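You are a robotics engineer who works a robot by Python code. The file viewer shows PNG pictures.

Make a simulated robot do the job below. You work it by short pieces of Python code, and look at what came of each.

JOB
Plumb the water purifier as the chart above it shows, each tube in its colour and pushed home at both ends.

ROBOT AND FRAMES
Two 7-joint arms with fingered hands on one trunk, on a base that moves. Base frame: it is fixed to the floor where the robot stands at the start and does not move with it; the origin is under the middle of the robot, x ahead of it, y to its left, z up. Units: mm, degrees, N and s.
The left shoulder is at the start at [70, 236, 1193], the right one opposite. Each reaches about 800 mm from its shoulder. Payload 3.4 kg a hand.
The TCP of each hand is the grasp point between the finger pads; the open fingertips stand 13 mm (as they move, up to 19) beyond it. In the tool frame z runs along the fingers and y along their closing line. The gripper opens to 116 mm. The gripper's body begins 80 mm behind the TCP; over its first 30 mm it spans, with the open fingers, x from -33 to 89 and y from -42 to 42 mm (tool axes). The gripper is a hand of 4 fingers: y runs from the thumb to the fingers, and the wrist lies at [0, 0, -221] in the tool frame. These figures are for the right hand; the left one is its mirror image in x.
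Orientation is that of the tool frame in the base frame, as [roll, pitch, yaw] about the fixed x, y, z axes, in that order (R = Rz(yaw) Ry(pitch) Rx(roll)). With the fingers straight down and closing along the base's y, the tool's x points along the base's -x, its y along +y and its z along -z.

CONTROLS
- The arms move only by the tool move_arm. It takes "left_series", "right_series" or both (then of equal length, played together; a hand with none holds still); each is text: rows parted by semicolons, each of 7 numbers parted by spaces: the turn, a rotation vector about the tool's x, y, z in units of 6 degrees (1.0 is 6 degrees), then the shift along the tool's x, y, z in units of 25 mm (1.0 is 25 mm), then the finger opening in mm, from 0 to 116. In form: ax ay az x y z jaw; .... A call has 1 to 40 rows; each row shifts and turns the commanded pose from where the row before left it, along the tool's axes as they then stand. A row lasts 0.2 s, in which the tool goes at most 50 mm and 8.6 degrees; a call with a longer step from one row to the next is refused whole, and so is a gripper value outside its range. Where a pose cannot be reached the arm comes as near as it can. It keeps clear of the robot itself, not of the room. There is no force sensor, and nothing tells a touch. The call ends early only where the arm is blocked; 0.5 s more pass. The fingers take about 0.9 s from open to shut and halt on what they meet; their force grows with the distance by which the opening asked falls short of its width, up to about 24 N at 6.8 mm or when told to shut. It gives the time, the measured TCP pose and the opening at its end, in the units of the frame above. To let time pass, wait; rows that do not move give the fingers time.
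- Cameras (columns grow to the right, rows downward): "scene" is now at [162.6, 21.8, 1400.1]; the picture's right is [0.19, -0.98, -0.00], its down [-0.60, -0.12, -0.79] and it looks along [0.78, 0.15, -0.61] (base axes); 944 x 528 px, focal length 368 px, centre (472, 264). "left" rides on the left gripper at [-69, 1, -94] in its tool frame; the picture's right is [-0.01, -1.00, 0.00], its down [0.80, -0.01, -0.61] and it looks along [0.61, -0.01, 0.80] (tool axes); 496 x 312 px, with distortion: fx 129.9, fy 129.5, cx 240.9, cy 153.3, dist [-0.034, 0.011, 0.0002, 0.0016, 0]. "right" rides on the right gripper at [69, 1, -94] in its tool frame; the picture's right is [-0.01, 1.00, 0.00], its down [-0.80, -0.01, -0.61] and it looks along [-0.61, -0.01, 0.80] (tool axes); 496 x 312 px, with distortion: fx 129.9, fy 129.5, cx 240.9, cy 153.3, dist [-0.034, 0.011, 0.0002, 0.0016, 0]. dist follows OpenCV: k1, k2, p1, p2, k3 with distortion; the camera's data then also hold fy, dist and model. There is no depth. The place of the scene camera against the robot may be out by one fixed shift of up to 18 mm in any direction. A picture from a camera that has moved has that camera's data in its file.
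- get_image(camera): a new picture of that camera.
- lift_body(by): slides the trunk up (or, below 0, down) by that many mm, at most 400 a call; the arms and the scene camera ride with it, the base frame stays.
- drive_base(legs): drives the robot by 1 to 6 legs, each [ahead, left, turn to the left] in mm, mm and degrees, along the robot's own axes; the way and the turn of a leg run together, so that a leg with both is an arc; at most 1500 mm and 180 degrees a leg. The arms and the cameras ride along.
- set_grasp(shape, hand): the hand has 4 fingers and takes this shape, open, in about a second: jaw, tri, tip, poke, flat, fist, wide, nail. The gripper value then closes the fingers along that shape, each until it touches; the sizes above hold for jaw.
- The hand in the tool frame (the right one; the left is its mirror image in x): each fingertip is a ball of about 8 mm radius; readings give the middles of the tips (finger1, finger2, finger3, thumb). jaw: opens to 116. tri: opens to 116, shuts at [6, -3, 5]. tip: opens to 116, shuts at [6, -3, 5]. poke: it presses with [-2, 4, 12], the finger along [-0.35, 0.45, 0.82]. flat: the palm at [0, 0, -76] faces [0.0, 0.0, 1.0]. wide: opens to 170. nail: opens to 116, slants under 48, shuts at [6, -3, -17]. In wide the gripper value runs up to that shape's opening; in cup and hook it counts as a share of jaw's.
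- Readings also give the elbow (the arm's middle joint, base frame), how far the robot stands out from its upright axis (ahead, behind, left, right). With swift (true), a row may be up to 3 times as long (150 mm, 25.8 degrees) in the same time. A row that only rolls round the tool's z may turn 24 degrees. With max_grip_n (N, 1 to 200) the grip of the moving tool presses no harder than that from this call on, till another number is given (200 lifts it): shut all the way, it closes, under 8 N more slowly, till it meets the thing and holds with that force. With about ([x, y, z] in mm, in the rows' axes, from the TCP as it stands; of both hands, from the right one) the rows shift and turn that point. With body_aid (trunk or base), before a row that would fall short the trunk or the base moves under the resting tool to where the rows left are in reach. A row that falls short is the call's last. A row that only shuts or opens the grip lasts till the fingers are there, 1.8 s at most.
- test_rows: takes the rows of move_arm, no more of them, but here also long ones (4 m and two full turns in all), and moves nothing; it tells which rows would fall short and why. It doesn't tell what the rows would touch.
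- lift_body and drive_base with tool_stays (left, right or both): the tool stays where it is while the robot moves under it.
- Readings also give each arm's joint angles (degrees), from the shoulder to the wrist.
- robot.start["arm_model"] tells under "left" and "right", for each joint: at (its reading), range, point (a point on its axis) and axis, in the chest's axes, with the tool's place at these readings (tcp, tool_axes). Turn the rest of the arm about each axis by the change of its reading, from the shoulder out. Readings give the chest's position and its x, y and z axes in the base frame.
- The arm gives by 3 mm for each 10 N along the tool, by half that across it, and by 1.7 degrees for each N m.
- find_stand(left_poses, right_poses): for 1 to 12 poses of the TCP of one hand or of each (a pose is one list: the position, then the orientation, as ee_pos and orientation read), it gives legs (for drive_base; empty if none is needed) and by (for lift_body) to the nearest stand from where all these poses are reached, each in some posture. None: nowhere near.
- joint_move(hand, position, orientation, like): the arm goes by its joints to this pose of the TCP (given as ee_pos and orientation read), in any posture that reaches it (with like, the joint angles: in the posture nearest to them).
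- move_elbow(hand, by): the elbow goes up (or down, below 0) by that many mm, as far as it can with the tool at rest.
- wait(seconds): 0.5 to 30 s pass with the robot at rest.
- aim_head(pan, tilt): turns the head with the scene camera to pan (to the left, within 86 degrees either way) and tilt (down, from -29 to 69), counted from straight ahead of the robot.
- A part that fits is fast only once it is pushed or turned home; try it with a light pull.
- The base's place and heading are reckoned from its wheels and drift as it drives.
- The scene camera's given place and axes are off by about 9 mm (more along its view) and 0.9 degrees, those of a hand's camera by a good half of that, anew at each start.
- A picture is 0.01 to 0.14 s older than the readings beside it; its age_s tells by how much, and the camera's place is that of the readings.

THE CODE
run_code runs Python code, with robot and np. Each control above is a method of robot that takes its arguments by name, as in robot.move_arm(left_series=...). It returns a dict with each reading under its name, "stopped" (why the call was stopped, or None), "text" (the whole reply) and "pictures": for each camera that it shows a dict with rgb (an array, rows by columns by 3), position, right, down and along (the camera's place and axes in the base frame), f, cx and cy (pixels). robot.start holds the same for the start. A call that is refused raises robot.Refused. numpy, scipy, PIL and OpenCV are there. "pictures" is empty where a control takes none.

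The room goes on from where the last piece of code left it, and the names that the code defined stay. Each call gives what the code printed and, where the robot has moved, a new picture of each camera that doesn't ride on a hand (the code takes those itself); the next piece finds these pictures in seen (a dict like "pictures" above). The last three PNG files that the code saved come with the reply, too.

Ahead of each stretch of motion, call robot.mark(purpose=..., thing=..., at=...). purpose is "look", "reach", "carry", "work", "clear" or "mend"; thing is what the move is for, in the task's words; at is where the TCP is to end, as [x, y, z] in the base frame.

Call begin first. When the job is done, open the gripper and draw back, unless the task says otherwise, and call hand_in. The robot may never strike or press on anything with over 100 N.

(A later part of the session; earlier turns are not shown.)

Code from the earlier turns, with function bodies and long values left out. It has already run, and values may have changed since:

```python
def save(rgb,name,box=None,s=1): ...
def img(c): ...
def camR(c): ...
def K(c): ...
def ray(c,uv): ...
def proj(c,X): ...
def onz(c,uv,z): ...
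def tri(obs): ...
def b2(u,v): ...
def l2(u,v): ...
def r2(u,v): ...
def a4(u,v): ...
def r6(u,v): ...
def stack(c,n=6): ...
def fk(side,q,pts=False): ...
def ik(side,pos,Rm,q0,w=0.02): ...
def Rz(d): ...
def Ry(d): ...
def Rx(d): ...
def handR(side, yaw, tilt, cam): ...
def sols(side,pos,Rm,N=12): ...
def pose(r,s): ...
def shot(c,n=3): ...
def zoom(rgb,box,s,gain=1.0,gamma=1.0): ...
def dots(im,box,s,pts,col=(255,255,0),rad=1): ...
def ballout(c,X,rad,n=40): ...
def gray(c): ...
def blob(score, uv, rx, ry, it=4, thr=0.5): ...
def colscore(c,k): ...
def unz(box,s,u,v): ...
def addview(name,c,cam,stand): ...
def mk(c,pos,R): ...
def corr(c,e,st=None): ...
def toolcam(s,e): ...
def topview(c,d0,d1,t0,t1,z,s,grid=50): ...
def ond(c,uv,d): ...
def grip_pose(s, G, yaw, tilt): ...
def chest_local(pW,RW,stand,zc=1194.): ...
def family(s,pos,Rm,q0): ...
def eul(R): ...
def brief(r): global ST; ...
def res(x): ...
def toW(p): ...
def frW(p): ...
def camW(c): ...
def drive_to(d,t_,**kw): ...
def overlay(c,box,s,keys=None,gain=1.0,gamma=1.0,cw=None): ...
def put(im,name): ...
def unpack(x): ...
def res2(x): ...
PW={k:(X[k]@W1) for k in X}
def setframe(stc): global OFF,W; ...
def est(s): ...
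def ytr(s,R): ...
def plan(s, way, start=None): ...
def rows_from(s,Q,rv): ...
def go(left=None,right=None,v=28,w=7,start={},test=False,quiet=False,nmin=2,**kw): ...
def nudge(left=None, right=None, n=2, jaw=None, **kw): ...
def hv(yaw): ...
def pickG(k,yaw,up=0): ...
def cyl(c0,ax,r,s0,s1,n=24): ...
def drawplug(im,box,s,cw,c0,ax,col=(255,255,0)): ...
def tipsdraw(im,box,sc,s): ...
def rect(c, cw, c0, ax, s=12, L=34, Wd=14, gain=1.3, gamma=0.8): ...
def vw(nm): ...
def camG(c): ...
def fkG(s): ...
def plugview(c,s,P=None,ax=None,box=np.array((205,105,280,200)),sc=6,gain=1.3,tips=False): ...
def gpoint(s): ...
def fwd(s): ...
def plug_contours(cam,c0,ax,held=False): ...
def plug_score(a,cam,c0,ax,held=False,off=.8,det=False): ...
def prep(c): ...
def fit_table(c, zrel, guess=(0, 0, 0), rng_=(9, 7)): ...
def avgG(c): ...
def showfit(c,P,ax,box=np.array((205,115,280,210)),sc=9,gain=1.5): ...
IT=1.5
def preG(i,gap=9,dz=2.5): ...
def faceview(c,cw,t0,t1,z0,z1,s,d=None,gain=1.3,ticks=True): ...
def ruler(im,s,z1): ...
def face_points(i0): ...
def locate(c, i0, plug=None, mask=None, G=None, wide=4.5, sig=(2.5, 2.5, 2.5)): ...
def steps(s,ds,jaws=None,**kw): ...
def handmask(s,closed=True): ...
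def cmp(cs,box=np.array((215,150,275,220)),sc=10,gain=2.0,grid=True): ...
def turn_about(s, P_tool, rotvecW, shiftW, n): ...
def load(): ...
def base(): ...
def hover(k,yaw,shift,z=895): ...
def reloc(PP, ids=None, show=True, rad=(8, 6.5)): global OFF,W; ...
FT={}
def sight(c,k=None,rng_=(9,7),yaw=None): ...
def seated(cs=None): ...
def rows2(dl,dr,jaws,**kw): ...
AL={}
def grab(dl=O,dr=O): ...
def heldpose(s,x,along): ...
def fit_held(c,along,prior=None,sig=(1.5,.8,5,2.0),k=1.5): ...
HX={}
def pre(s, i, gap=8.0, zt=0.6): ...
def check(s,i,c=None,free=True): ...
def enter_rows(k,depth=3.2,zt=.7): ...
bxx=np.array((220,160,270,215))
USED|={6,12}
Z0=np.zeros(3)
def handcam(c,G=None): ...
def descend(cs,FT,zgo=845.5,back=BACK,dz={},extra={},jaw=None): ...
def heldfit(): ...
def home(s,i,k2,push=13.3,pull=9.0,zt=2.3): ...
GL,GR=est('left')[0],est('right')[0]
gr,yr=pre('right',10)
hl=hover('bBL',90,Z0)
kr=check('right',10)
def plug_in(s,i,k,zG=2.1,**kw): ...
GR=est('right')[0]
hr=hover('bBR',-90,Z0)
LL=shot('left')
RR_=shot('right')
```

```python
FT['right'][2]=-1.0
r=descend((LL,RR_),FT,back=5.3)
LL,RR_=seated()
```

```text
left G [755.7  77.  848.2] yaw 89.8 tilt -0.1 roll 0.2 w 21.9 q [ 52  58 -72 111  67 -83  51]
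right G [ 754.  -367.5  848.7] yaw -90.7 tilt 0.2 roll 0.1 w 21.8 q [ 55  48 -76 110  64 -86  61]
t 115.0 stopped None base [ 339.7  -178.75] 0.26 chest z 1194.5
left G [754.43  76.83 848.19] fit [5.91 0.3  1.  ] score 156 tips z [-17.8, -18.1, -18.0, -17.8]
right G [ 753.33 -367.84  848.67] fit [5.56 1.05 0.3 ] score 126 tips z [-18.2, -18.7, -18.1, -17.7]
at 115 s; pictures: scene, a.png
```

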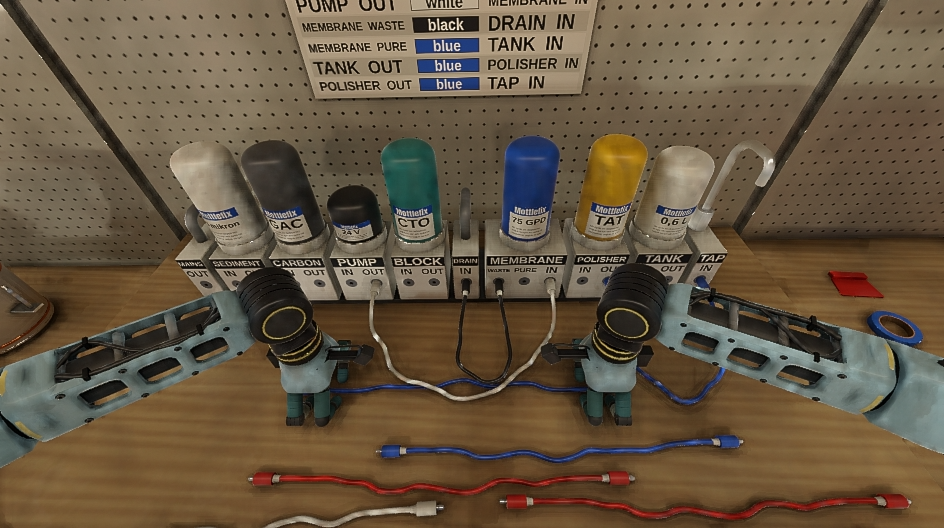

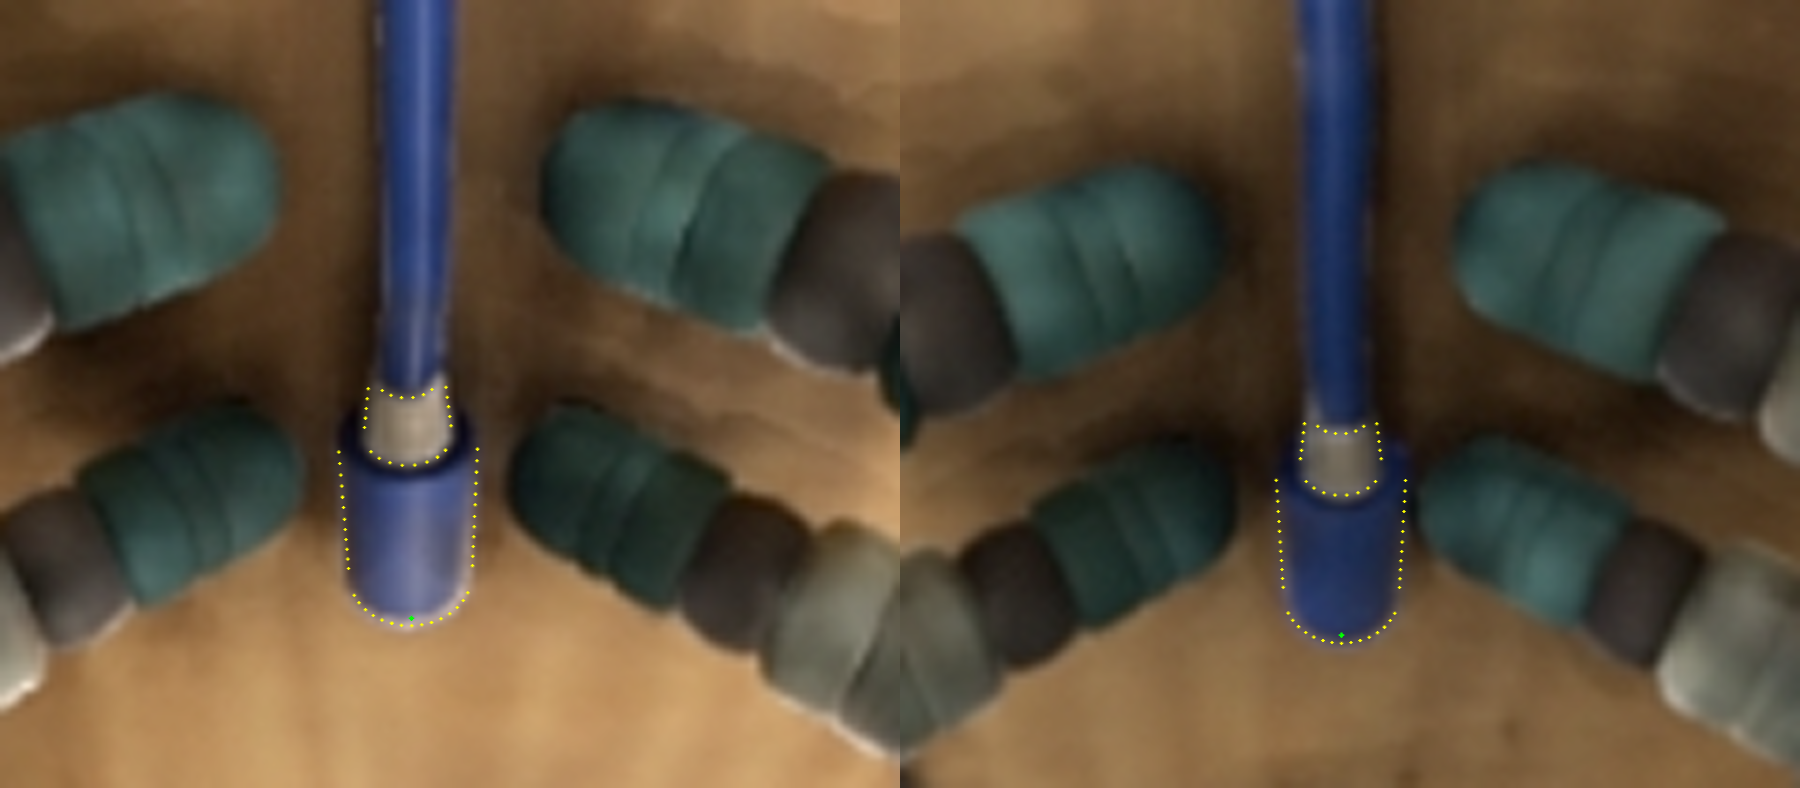

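```python
cs,ims=grab()
robot.mark(purpose="carry",thing="blue tube",at=frW(PW[15]-[56,0,14]).tolist())
up=[(0,0,7),(-5,0,5),(-13,0,2),(-16,0,2),(-14,0,3),(-9,0,7),(-3,0,10)]
r=rows2(up,up,[0]*7)
i2=heldfit(); put(np.hstack([ims[0],i2[0],ims[1],i2[1]]),'a.png')
```

```text
left G [755.3  77.1 848.1] yaw 89.8 tilt 0.0 roll 0.2 w 6.5 q [ 52  58 -72 111  67 -83  51]
right G [ 753.3 -367.7  848.4] yaw -90.7 tilt 0.3 roll 0.1 w 7.3 q [ 55  48 -76 110  64 -86  61]
t 115.9 stopped None base [ 339.7  -178.75] 0.26 chest z 1194.2
left gripped [5.47 0.84 3.88] tips [[-19.8, 9.8, -18.1], [18.9, 13.5, -17.4], [18.7, -13.6, -18.4], [-18.0, -8.5, -17.7]]
right gripped [ 5.54 -0.05 -2.18] tips [[18.9, 9.3, -17.6], [-18.6, 13.7, -17.9], [-19.6, -14.5, -17.1], [20.0, -8.9, -17.6]]
left G [695.6  80.  882.4] yaw 90.0 tilt -0.1 roll 0.0 w 4.8 q [ 50  69 -70 128  69 -85  58]
right G [ 692.1 -370.5  881.3] yaw -90.7 tilt 0.2 roll 0.0 w 4.5 q [ 55  56 -76 127  66 -90  70]
t 118.2 stopped None base [ 339.7  -178.75] 0.26 chest z 1195.4
left along 5.5 [ 0.82  0.28  2.76 -1.08] [[-19.6, 8.7, -16.6], [18.9, 12.7, -17.7], [19.7, -13.7, -18.2], [-19.0, -7.5, -17.1]]
right along 5.5 [ 0.54 -0.03 -2.09  0.25] [[19.0, 8.9, -16.7], [-18.6, 13.7, -17.9], [-19.2, -12.6, -17.4], [19.2, -7.6, -17.4]]
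at 118 s; pictures: scene, a.png
```

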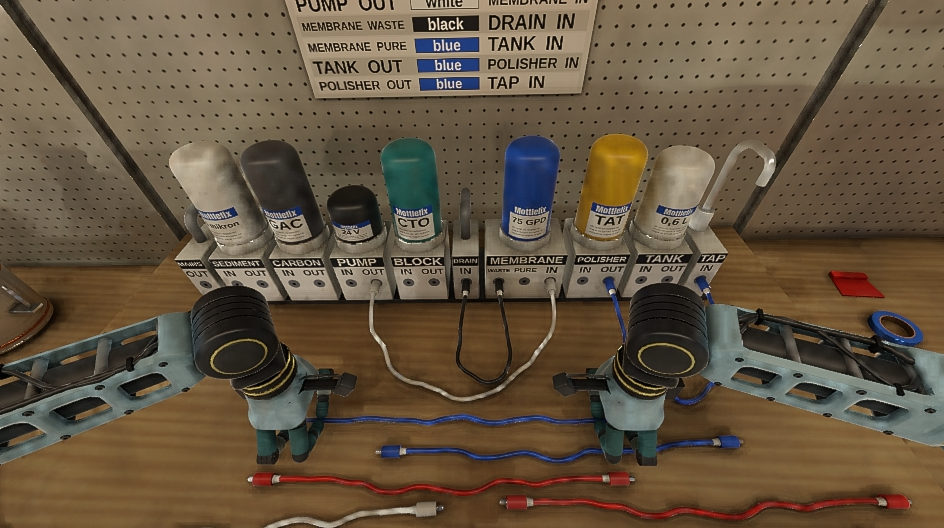

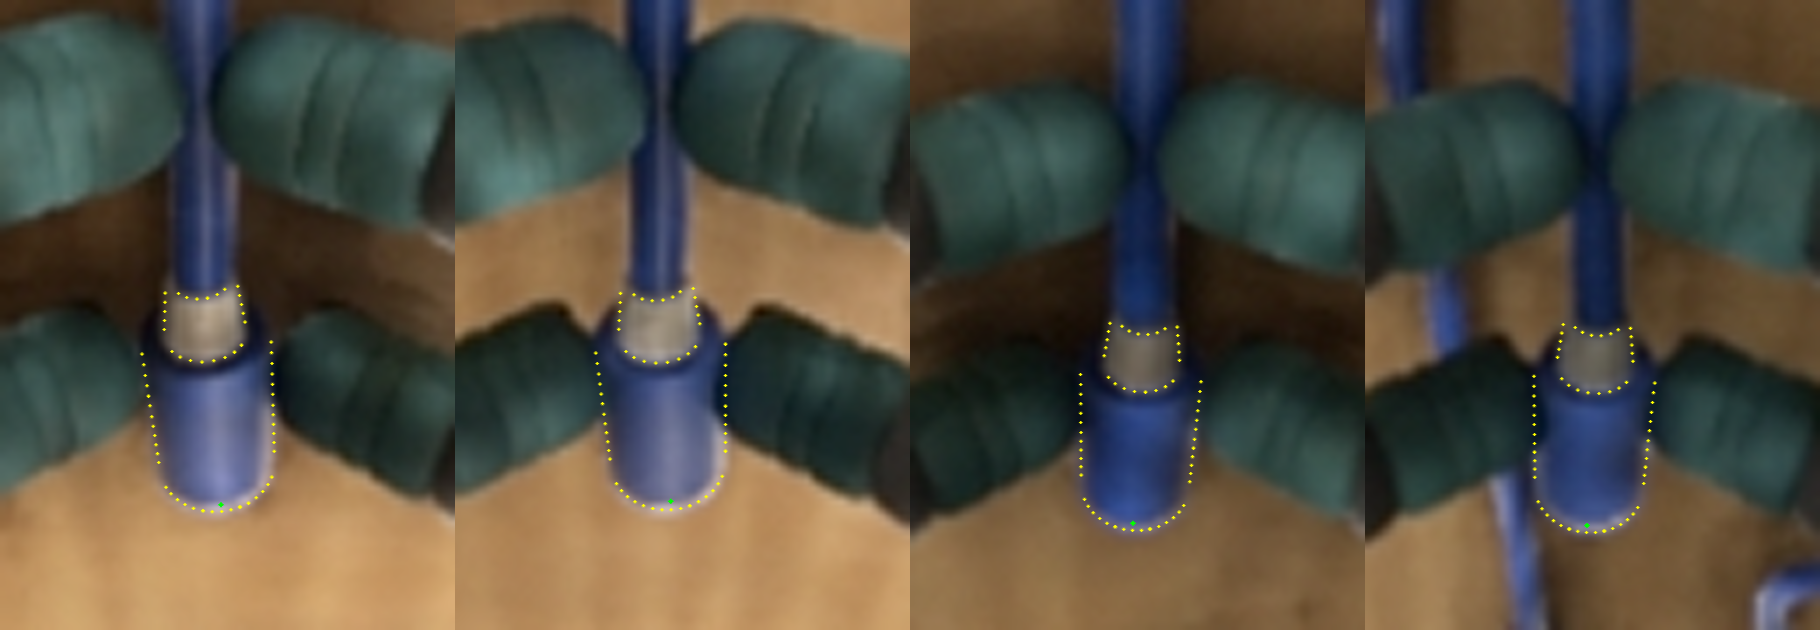

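```python
HX['left'][2]=2.0
r=go(left=[((715,50,945),72,0,0),((770,-25,980),38,1,0)],right=[((715,-355,945),-72,0,0),((770,-315,980),-38,1,0)],v=28,w=7)
r=drive_to(338,-370); brief(r)
PP=shot('scene'); reloc(PP); put(overlay(PP,(0,230,944,528),2,range(18)),'b.png')
```

```text
left G [769.8 -28.4 980.6] yaw 38.3 tilt 1.2 roll -0.0 w 4.8 q [  69   43  -69  116   78 -103   17]
right G [ 774.2 -310.9  978.1] yaw -38.1 tilt 0.9 roll -0.0 w 4.4 q [  72   40  -72  114   79 -101   19]
t 121.6 stopped None base [ 339.7  -178.75] 0.26 chest z 1193.8
left G [ 766.8 -211.3  979.4] yaw 37.9 tilt 1.2 roll -0.1 w 4.8 q [  69   43  -69  116   78 -102   16]
right G [ 771.4 -494.4  979.9] yaw -38.1 tilt 0.8 roll 0.1 w 4.4 q [  72   40  -72  114   79 -101   19]
t 123.6 stopped None base [ 336.78 -362.13] 0.26 chest z 1194.3
reloc [ 1.28 -3.07 -0.01] 4 rms 0.04 base [ 338.06 -365.2 ]
at 124 s; pictures: scene, b.png
```

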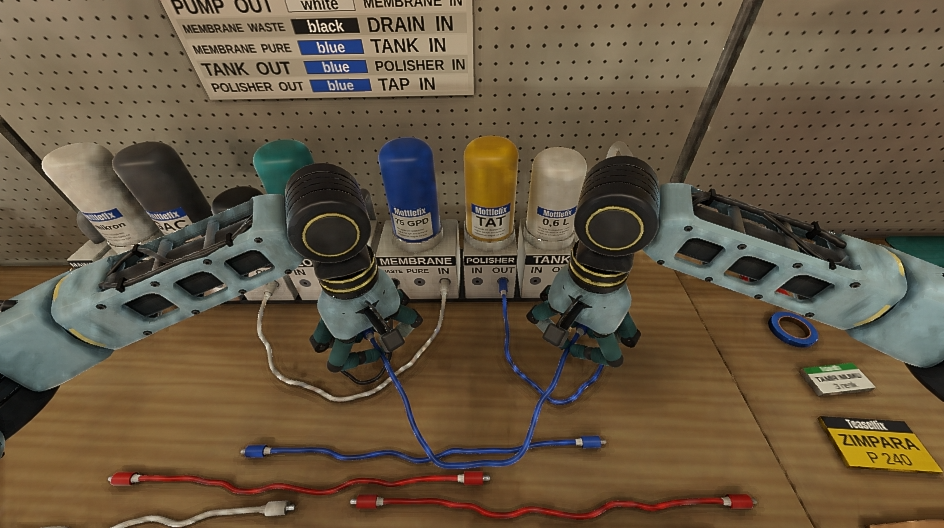

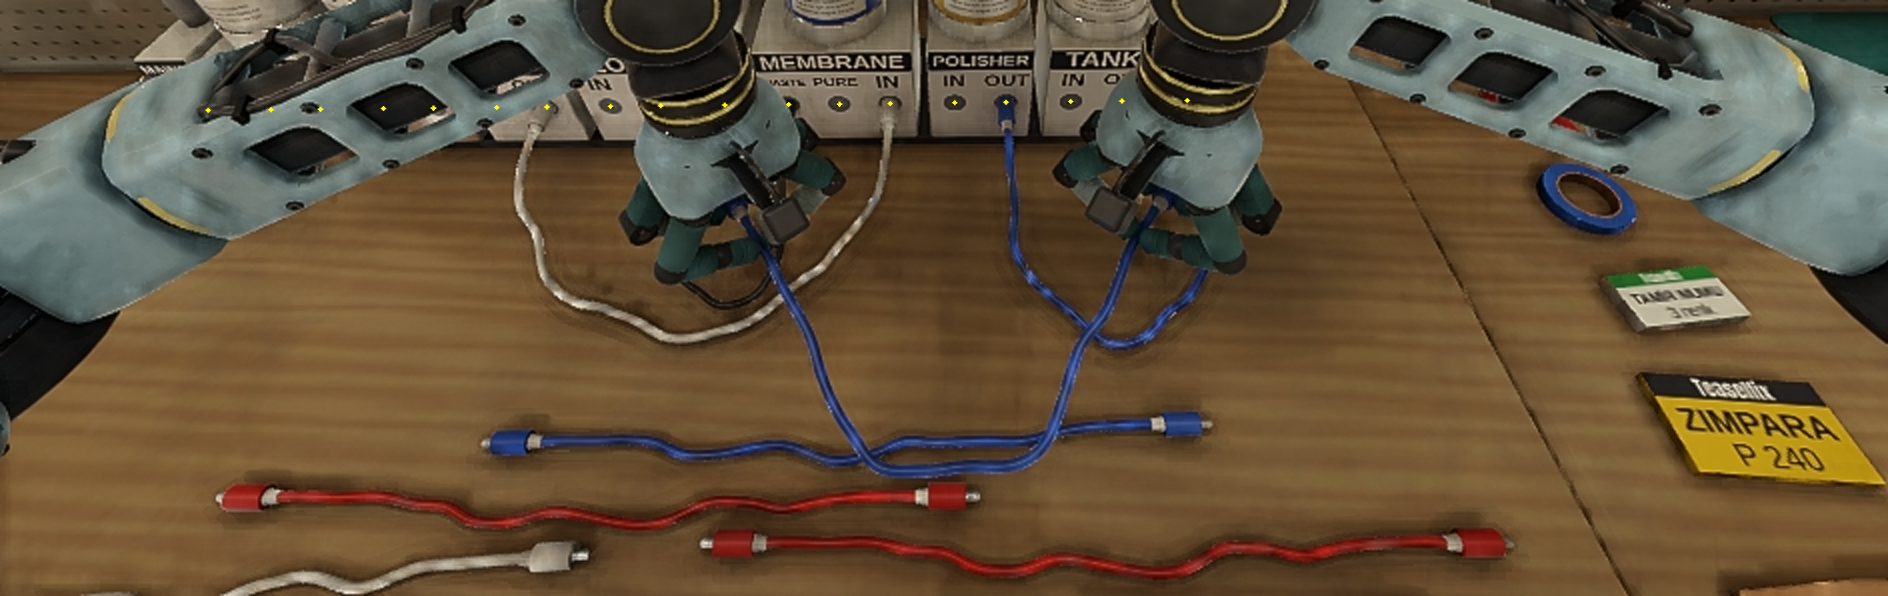

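```python
(gl,yl),(gr,yr)=pre('left',11,zt=1.0),pre('right',15,zt=1.0)
r=go(left=[((835,-245,965),12,IT,0),(gl+[-14,0,22],yl,IT,0),(gl,yl,IT,0)],right=[((835,-475,965),-12,IT,0),(gr+[-14,0,22],yr,IT,0),(gr,yr,IT,0)],v=24,w=7)
kl=check('left',11); kr=check('right',15); print(load())
put(np.hstack([kl['im'],kr['im']]),'a.png')
put(np.hstack([zoom(k['c']['rgb'],(130,100,360,250),4,1.6,.75) for k in (kl,kr)]),'b.png')
```

```text
left G [ 895.7 -256.5  901.3] yaw -1.4 tilt 1.5 roll -0.1 w 4.6 q [ 70  25 -76  78  70 -90 -41]
right G [ 895.3 -458.4  900.2] yaw 1.6 tilt 1.8 roll -0.3 w 4.3 q [ 72  23 -79  77  71 -89 -39]
t 126.2 stopped None base [ 338.16 -365.23] 0.26 chest z 1195.2
left held(drop,side,yaw,pitch) [ 0.92  0.44  3.07 -0.11] G-port [-35.54   1.68   1.63] tip-port [-8.56  2.95  1.05] loc [-0.15  0.67  0.31] {'b': (39, 0.09), 'r11': (23, -0.2), 'r7': (35, 0.0), 'r8': (27, -0.01), 't': (47, -0.19)}
right held(drop,side,yaw,pitch) [ 0.88  0.04 -2.45 -0.34] G-port [-35.72   1.86   0.96] tip-port [-8.67  1.47  0.43] loc [-0.02 -0.5  -0.76] {'b': (40, 0.0), 'r11': (18, 0.13), 'r15': (23, -0.2), 't': (31, -0.1)}
pitch -0.0036
at 126 s; pictures: scene, a.png, b.png
```

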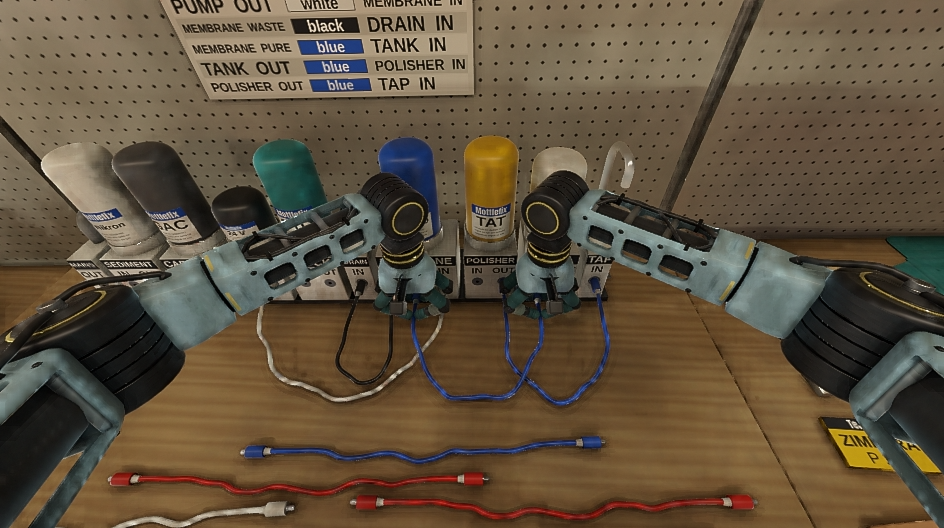

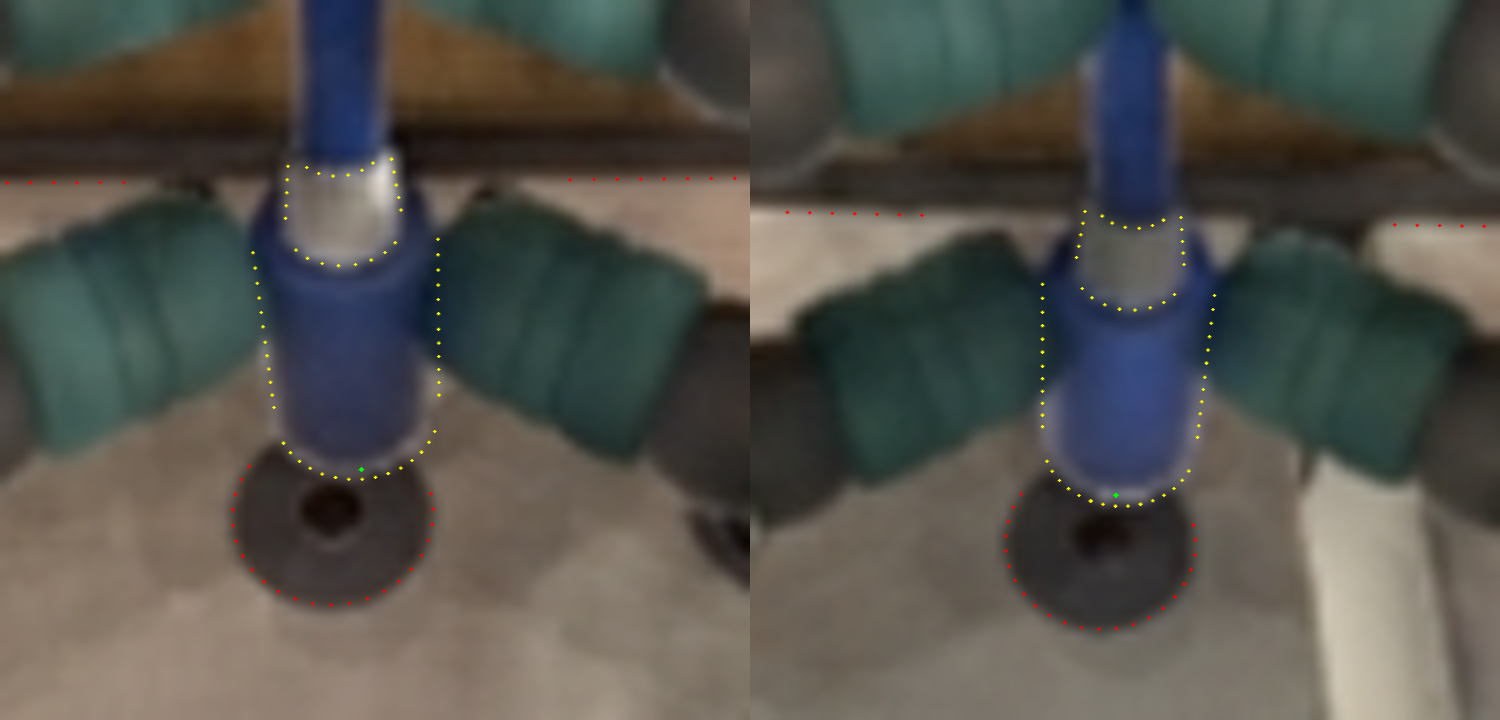

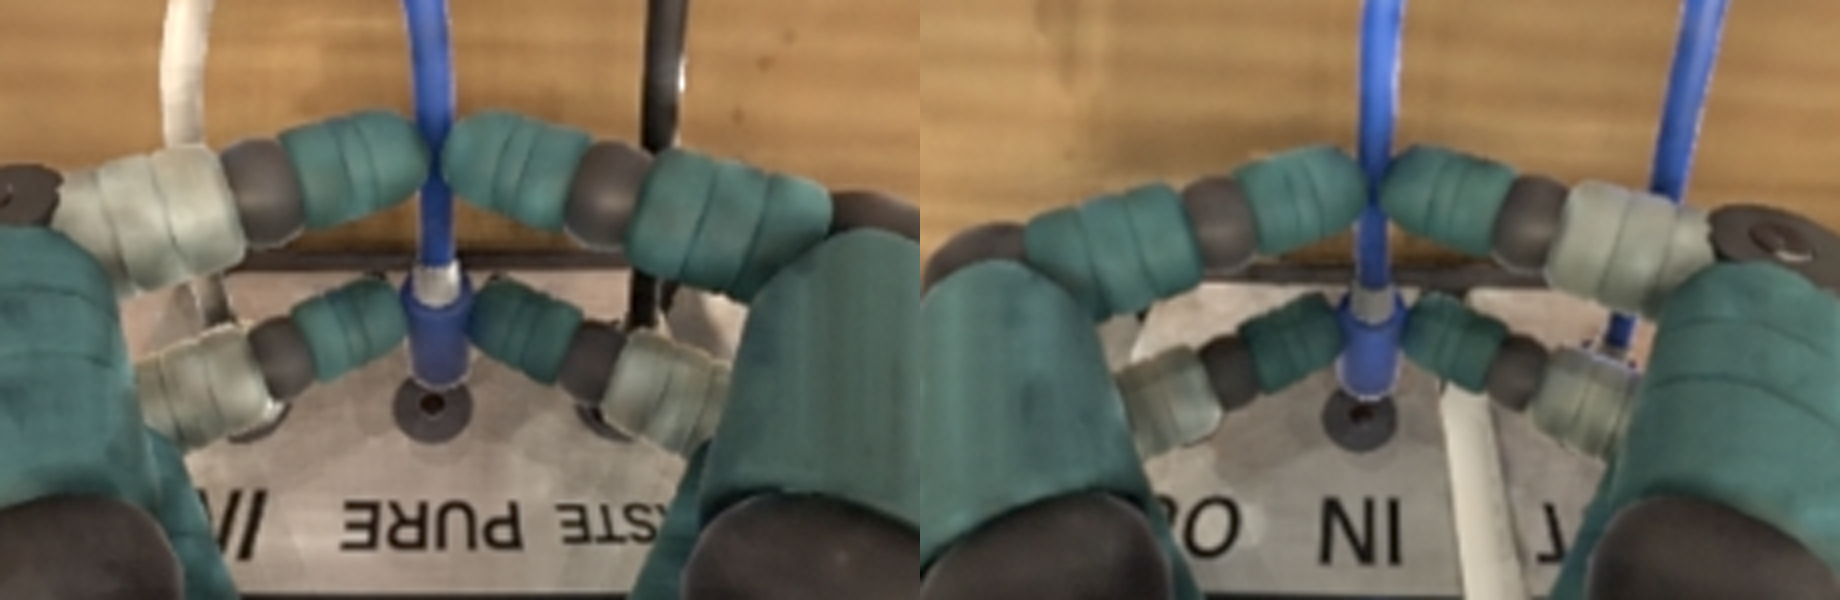

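```python
def adj(k,zG=2.1):
    e=k['e'].copy(); g=k['lo']['G']-PW[k['i']]; dz=.5*(zG-g[2])+.5*(.7-e[2]); e[2]=.7-dz; return {'e':e}
kl['i'],kr['i']=11,15; kl['e'][1]=2.6
robot.mark(purpose="work",thing="blue tube into MEMBRANE PURE and TANK IN",at=frW(PW[15]-[37,0,14]).tolist())
r=rows2(enter_rows(adj(kl)),enter_rows(adj(kr)),[0]*4)
kl2=check('left',11); kr2=check('right',15); print(load())
put(cmp([kl['c'],kl2['c'],kr['c'],kr2['c']],box=bxx,sc=9,gain=1.8),'a.png')
```

```text
left G [ 905.4 -257.5  901.6] yaw -1.2 tilt 1.7 roll 0.2 w 4.6 q [ 70  23 -76  74  70 -89 -43]
right G [ 905.4 -461.8  899.4] yaw 1.6 tilt 1.9 roll -0.3 w 4.3 q [ 72  22 -79  73  71 -88 -42]
t 127.4 stopped None base [ 338.03 -365.29] 0.26 chest z 1195.1
left held(drop,side,yaw,pitch) [ 1.13  0.47  2.88 -0.84] G-port [-25.64  -1.65   2.62] tip-port [ 1.35 -0.44  1.6 ] loc [-0.09 -0.37 -0.11] {'b': (31, -0.0), 'r11': (16, -0.35), 'r7': (35, 0.0), 'r8': (36, -0.0), 't': (47, -0.2)}
right held(drop,side,yaw,pitch) [ 0.93  0.16 -1.43  0.33] G-port [-24.86  -0.33   1.66] tip-port [ 2.18 -0.2   1.34] loc [-0.31  0.39  0.09] {'b': (37, 0.09), 'r11': (17, 0.01), 'r15': (14, -0.15), 't': (42, -0.09)}
pitch -0.0019
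at 128 s; pictures: scene, a.png
```

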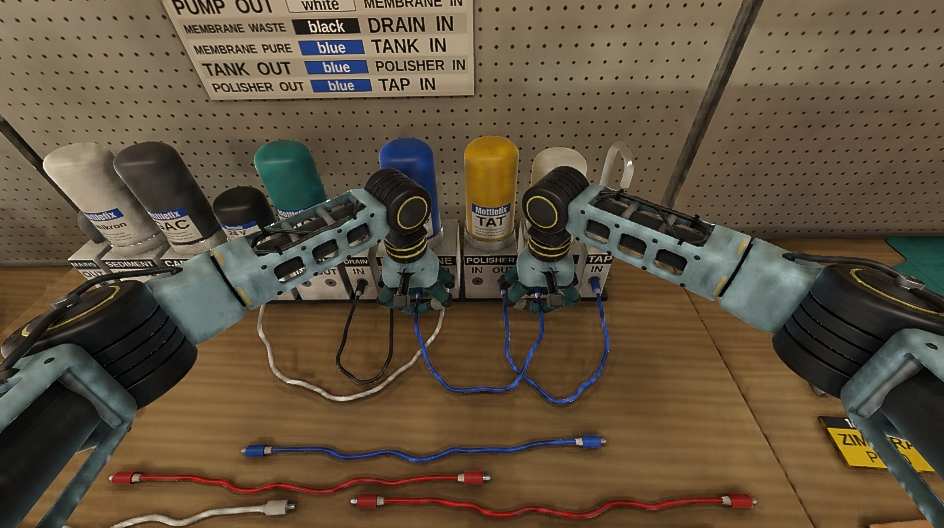

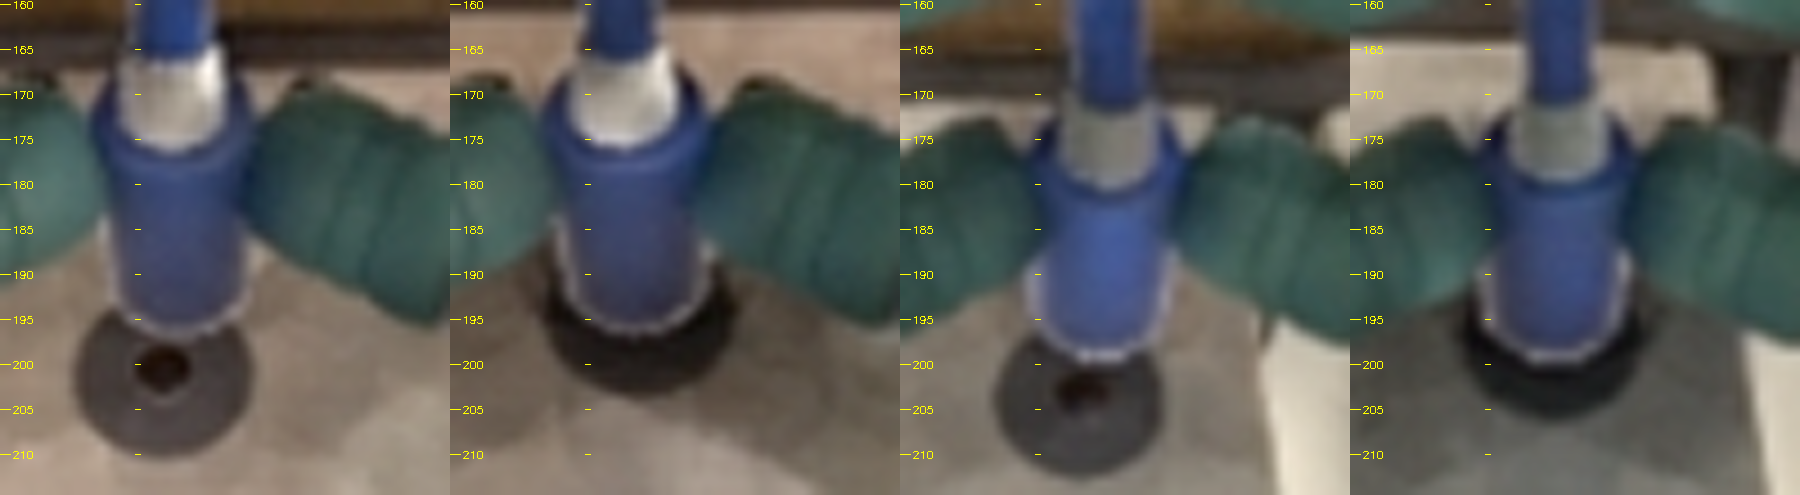

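```python
def home2(il,ir,kl2,kr2,push=14.5,pull=10.5,zt=2.3):
    ds=[]
    for i,k in ((il,kl2),(ir,kr2)):
        g=k['lo']['G']-PW[i]; e=k['e']; p=push+np.clip(1.7-e[0],-1,1)
        ds.append([(p*.1,np.clip(-e[1]*.6,-.8,.8),np.clip((zt-g[2])*.7,-1.2,1.5))]+[(p*.18,0,0)]*5)
    r=rows2(*ds,[0]*6,max_grip_n=8)
    a,b_=check('left',il),check('right',ir); print(load())
    sl=[(k['lo']['G']-PW[i])[0]+12+AL[s] for k,i,s in ((a,il,'left'),(b_,ir,'right'))]; print('past flush',sl)
    if min(sl)>-.3 and max(sl)<5:
        d=[(-pull*.38,0,0),(-pull*.33,0,0),(-pull*.29,0,0)]; r=rows2(d,d,[0]*3)
        a2,b2=check('left',il),check('right',ir); print(load())
        put(cmp([a['c'],a2['c'],b_['c'],b2['c']],box=bxx,sc=9,gain=2),'a.png')
    else: put(cmp([kl2['c'],a['c'],kr2['c'],b_['c']],box=bxx,sc=9,gain=2),'a.png')
home2(11,15,kl2,kr2)
```

```text
left G [ 917.1 -258.4  903.1] yaw -1.3 tilt 1.9 roll -0.1 w 3.6 q [ 71  20 -76  68  70 -89 -46]
right G [ 915.6 -461.   902.2] yaw 1.6 tilt 2.1 roll -0.3 w 4.0 q [ 73  19 -79  68  71 -88 -44]
t 129.3 stopped None base [ 337.93 -365.26] 0.26 chest z 1194.4
left held(drop,side,yaw,pitch) [ 1.34  0.85  1.85 -1.2 ] G-port [-16.02  -3.29   3.85] tip-port [11.01 -2.19  2.84] loc [-1.16 -2.4   0.64] {'b': (18, 0.02), 'r7': (29, -0.01), 'r8': (36, -0.1), 't': (47, -0.0)}
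right held(drop,side,yaw,pitch) [ 1.11  0.06 -2.2   0.19] G-port [-14.75  -0.07   2.8 ] tip-port [12.3  -0.25  2.58] loc [ 0.7  -0.54 -0.71] {'b': (32, -0.11), 'r11': (21, 0.41), 'r16': (8, -0.02), 't': (42, -0.02)}
pitch 0.0025
past flush [np.float64(1.452445436624651), np.float64(2.788810180428584)]
left G [ 914.4 -257.8  900.8] yaw -1.4 tilt 1.9 roll 0.1 w 2.9 q [ 71  22 -76  72  69 -89 -44]
right G [ 912.8 -460.2  902.3] yaw 1.6 tilt 2.0 roll -0.3 w 4.1 q [ 72  21 -78  71  71 -88 -42]
t 130.3 stopped None base [ 338.57 -365.26] 0.26 chest z 1194.5
left held(drop,side,yaw,pitch) [0.31 0.73 1.53 0.35] G-port [-17.49  -2.77   2.74] tip-port [ 9.49 -2.    3.47] loc [-0.63 -1.74  0.59] {'b': (21, -0.0), 'r7': (28, -0.0), 'r8': (36, -0.1), 't': (45, 0.01)}
right held(drop,side,yaw,pitch) [ 0.01  0.21 -1.44  1.82] G-port [-17.38  -0.81   2.49] tip-port [ 9.61 -0.56  3.93] loc [ 0.41 -1.25 -0.74] {'b': (33, -0.04), 'r11': (21, -0.12), 'r15': (1, 0.03), 't': (41, -0.0)}
pitch -0.0040
at 130 s; pictures: scene, a.png
```

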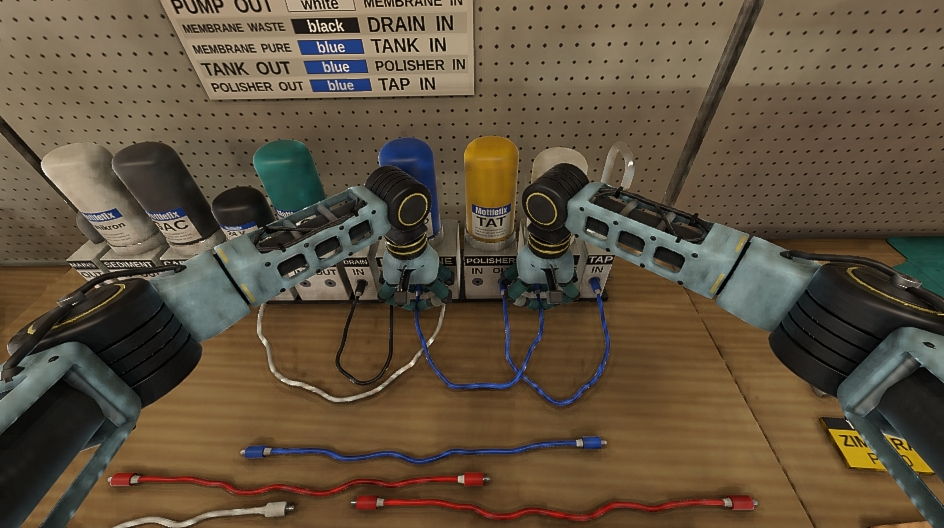

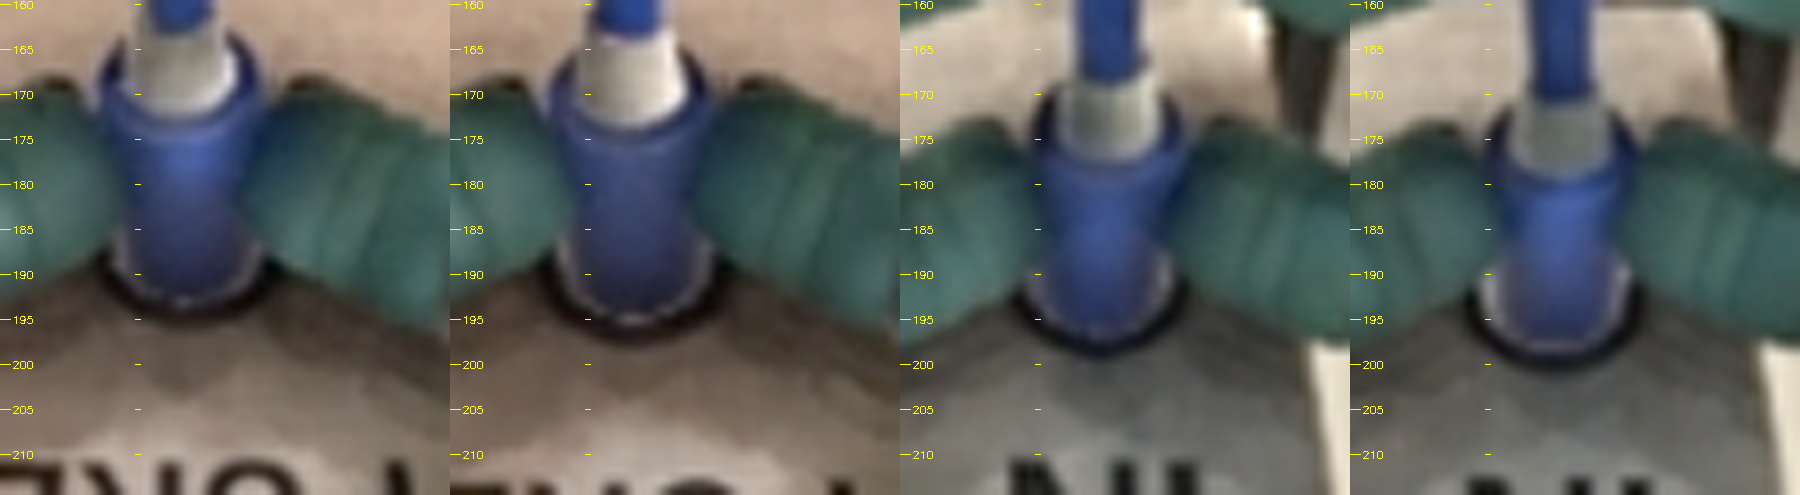

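```python
USED|={11,15}
robot.mark(purpose="clear",thing="blue tube",at=frW([890,-462,930]).tolist())
r=rows2([(2,0,.5)],[(2,0,.5)],[17.5])
GL,GR=est('left')[0],est('right')[0]
robot.mark(purpose="reach",thing="blue tube",at=frW(PW['bAR']).tolist())
hl,hr=hover('bAL',90,Z0),hover('bAR',-90,Z0)
r=go(left=[(GL+[-2,0,28],0,IT,22),((865,-240,955),12,0,22),((735,-115,945),62,0,22),(hl,90,0,22)],
     right=[(GR+[-2,0,28],0,IT,22),((865,-468,955),-12,0,22),((740,-498,945),-62,0,22),(hr,-90,0,22)],v=34,w=7.5)
LL=shot('left'); RR_=shot('right')
put(np.hstack([sight(LL,'bAL'),sight(RR_,'bAR')]),'b.png')
PP=shot('scene'); put(zoom(PP['rgb'],(240,250,640,330),4.7,1.3,.85),'a.png')
```

```text
left G [ 913.8 -258.2  901. ] yaw -1.7 tilt 1.5 roll -0.0 w 16.6 q [ 71  22 -76  71  70 -89 -45]
right G [ 911.6 -462.6  900.7] yaw 1.6 tilt 1.8 roll -0.3 w 17.6 q [ 72  21 -78  71  71 -88 -42]
t 131.1 stopped None base [ 337.93 -365.26] 0.26 chest z 1194.7
left G [666.7 -59.8 892.9] yaw 90.0 tilt -0.2 roll 0.1 w 21.9 q [ 47  82 -67 134  72 -80  52]
right G [ 678.4 -504.   894.4] yaw -89.8 tilt -0.3 roll -0.2 w 21.3 q [ 55  46 -75 128  65 -96  77]
t 134.9 stopped None base [ 338.16 -365.23] 0.26 chest z 1196.1
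left G [664.95 -60.22 893.71] expected [ 6.   -0.22] fit [ 6.43 -1.37  1.29] score 194
right G [ 678.18 -504.14  895.58] expected [ 8.14 -1.88] fit [ 5.92 -1.96  1.31] score 170
at 135 s; pictures: scene, b.png, a.png
```

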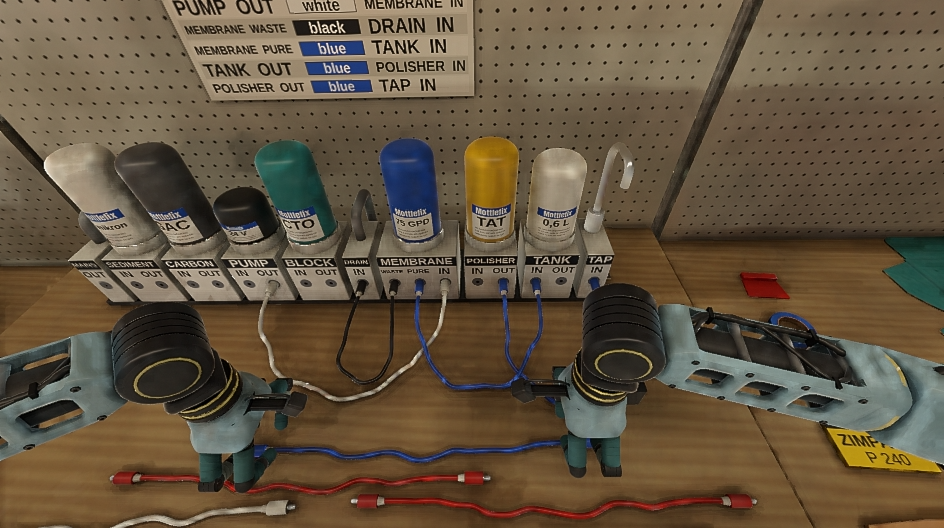

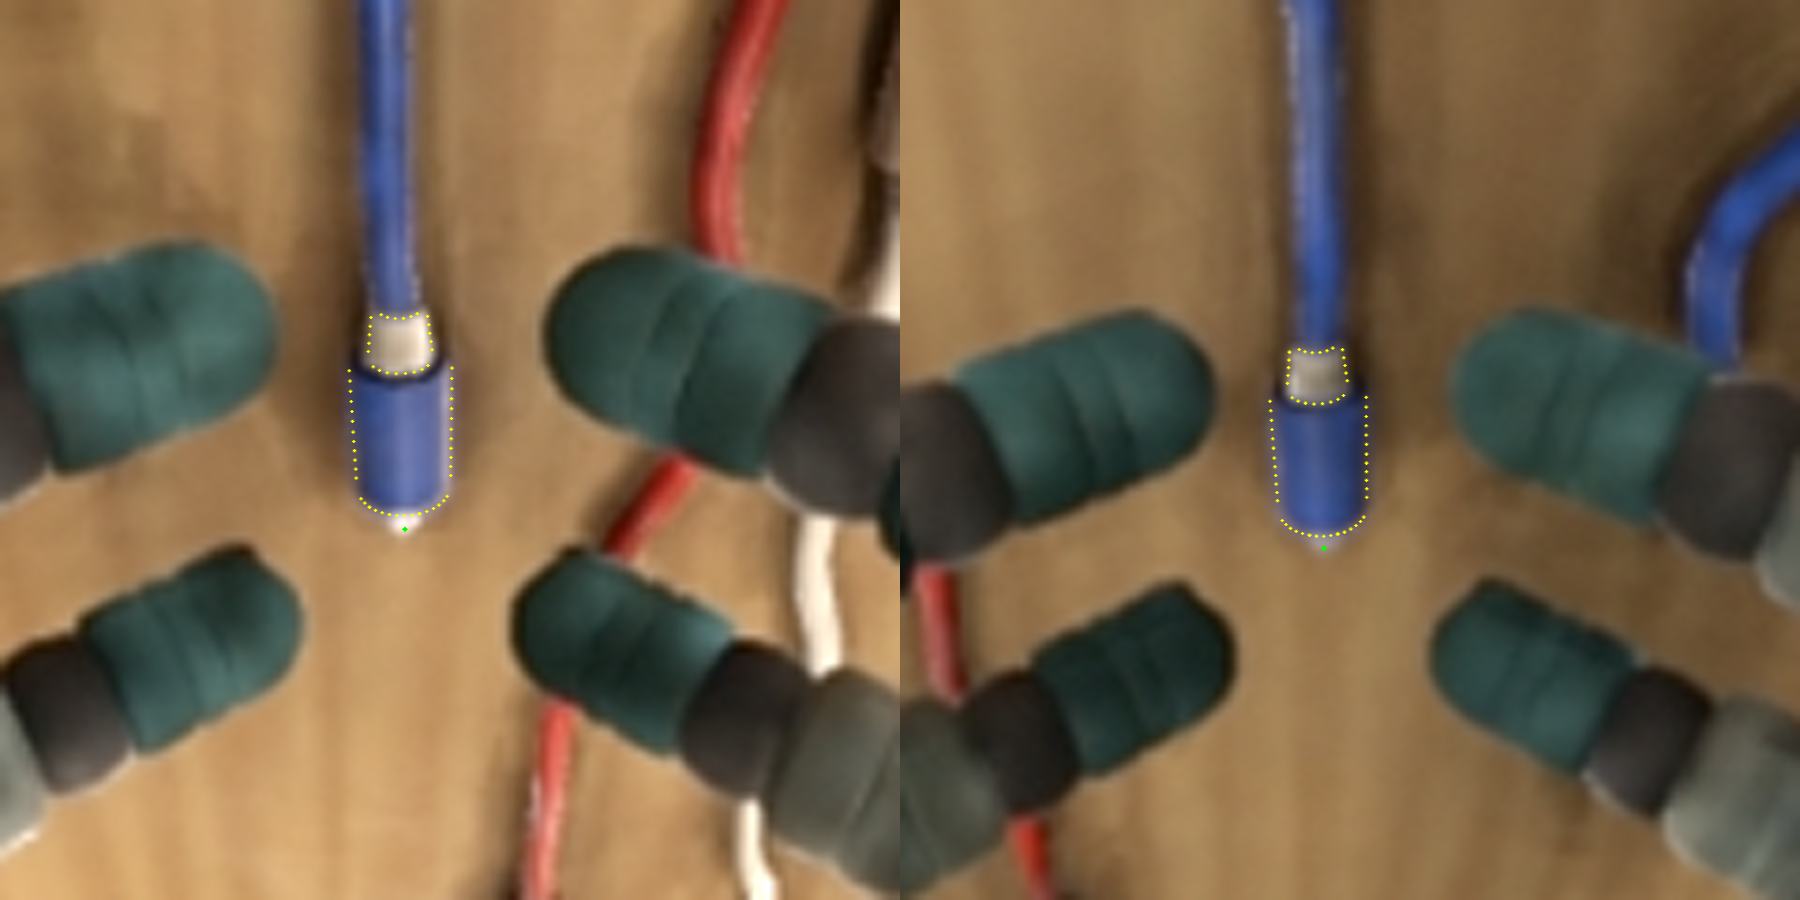

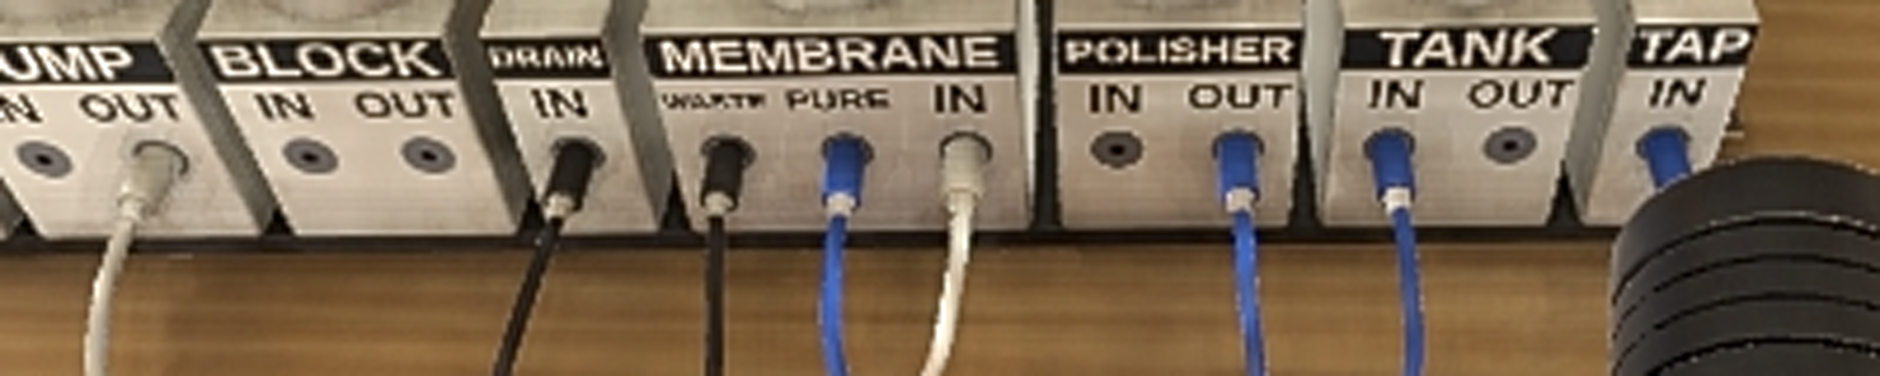

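```python
def pick(thing,port,extra={},up=None,back=5.7):
    r=descend((LL,RR_),FT,back=back,extra=extra)
    cs=seated(); ok=True; corr_={}
    for c in cs:
        s=c['name']; x=FT[s]; G=avgG(c); y0=ytr(s,est(s)[1])[0]; d=np.zeros(3)
        if G[2]>850.4 or abs(x[1])>3 or not 3<x[0]<10: ok=False
        if not 5<x[0]<8: d=hv(y0)*(x[0]-6.5)
        corr_[s]=d
    if not ok: print('look first'); return False
    cs,ims=grab(corr_['left'],corr_['right'])
    robot.mark(purpose="carry",thing=thing,at=frW(PW[port]-[56,0,14]).tolist())
    up=up or [(0,0,7),(0,0,8),(0,0,9)]; r=rows2(up,up,[0]*len(up))
    i2=heldfit(); put(np.hstack([ims[0],i2[0],ims[1],i2[1]]),'b.png'); return True
ok=pick('blue tube',16)
```

```text
left G [666.1 -58.5 847.5] yaw 91.6 tilt 0.2 roll -0.1 w 22.2 q [ 43  79 -71 129  66 -75  54]
right G [ 676.2 -504.7  847.5] yaw -88.6 tilt 0.3 roll -0.2 w 22.2 q [ 53  45 -81 124  59 -90  75]
t 136.4 stopped None base [ 338.16 -365.23] 0.26 chest z 1195.6
left G [665.06 -59.07 847.78] fit [ 4.89 -1.03  0.44] score 166 tips z [-18.1, -18.4, -17.3, -18.1]
right G [ 675.12 -504.44  848.44] fit [5.24 1.37 0.39] score 138 tips z [-18.2, -17.8, -18.8, -17.4]
left G [667.3 -62.3 847.4] yaw 91.6 tilt 0.3 roll -0.1 w 6.8 q [ 43  78 -70 129  65 -76  54]
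right G [ 675.3 -505.7  847.1] yaw -88.6 tilt 0.4 roll -0.2 w 7.3 q [ 53  45 -81 124  59 -90  75]
t 137.6 stopped None base [ 338.16 -365.23] 0.26 chest z 1195.2
left gripped [8.02 0.3  1.29] tips [[-18.9, 10.6, -18.6], [20.1, 13.8, -17.9], [19.4, -14.4, -18.2], [-18.9, -8.7, -18.4]]
right gripped [ 6.8  -0.34 -0.49] tips [[19.1, 10.7, -17.5], [-18.6, 13.1, -18.0], [-18.7, -14.3, -18.3], [19.1, -9.7, -18.5]]
left G [666.8 -60.2 869.9] yaw 91.6 tilt 0.2 roll -0.2 w 4.4 q [ 45  80 -68 132  69 -78  54]
right G [ 676.7 -505.7  870.7] yaw -88.6 tilt 0.2 roll -0.2 w 5.0 q [ 54  46 -78 126  62 -92  76]
t 140.5 stopped None base [ 338.16 -365.23] 0.26 chest z 1194.6
left along 8.0 [ 1.1  -0.03  1.   -0.8 ] [[-18.7, 11.1, -16.8], [20.1, 13.8, -17.9], [18.2, -12.6, -18.4], [-18.3, -8.5, -17.3]]
right along 6.8 [ 1.35 -0.27 -0.49 -0.89] [[19.3, 10.1, -18.5], [-19.4, 13.4, -18.1], [-18.7, -14.3, -18.3], [18.8, -7.5, -17.6]]
at 141 s; pictures: scene, a.png, b.png
```

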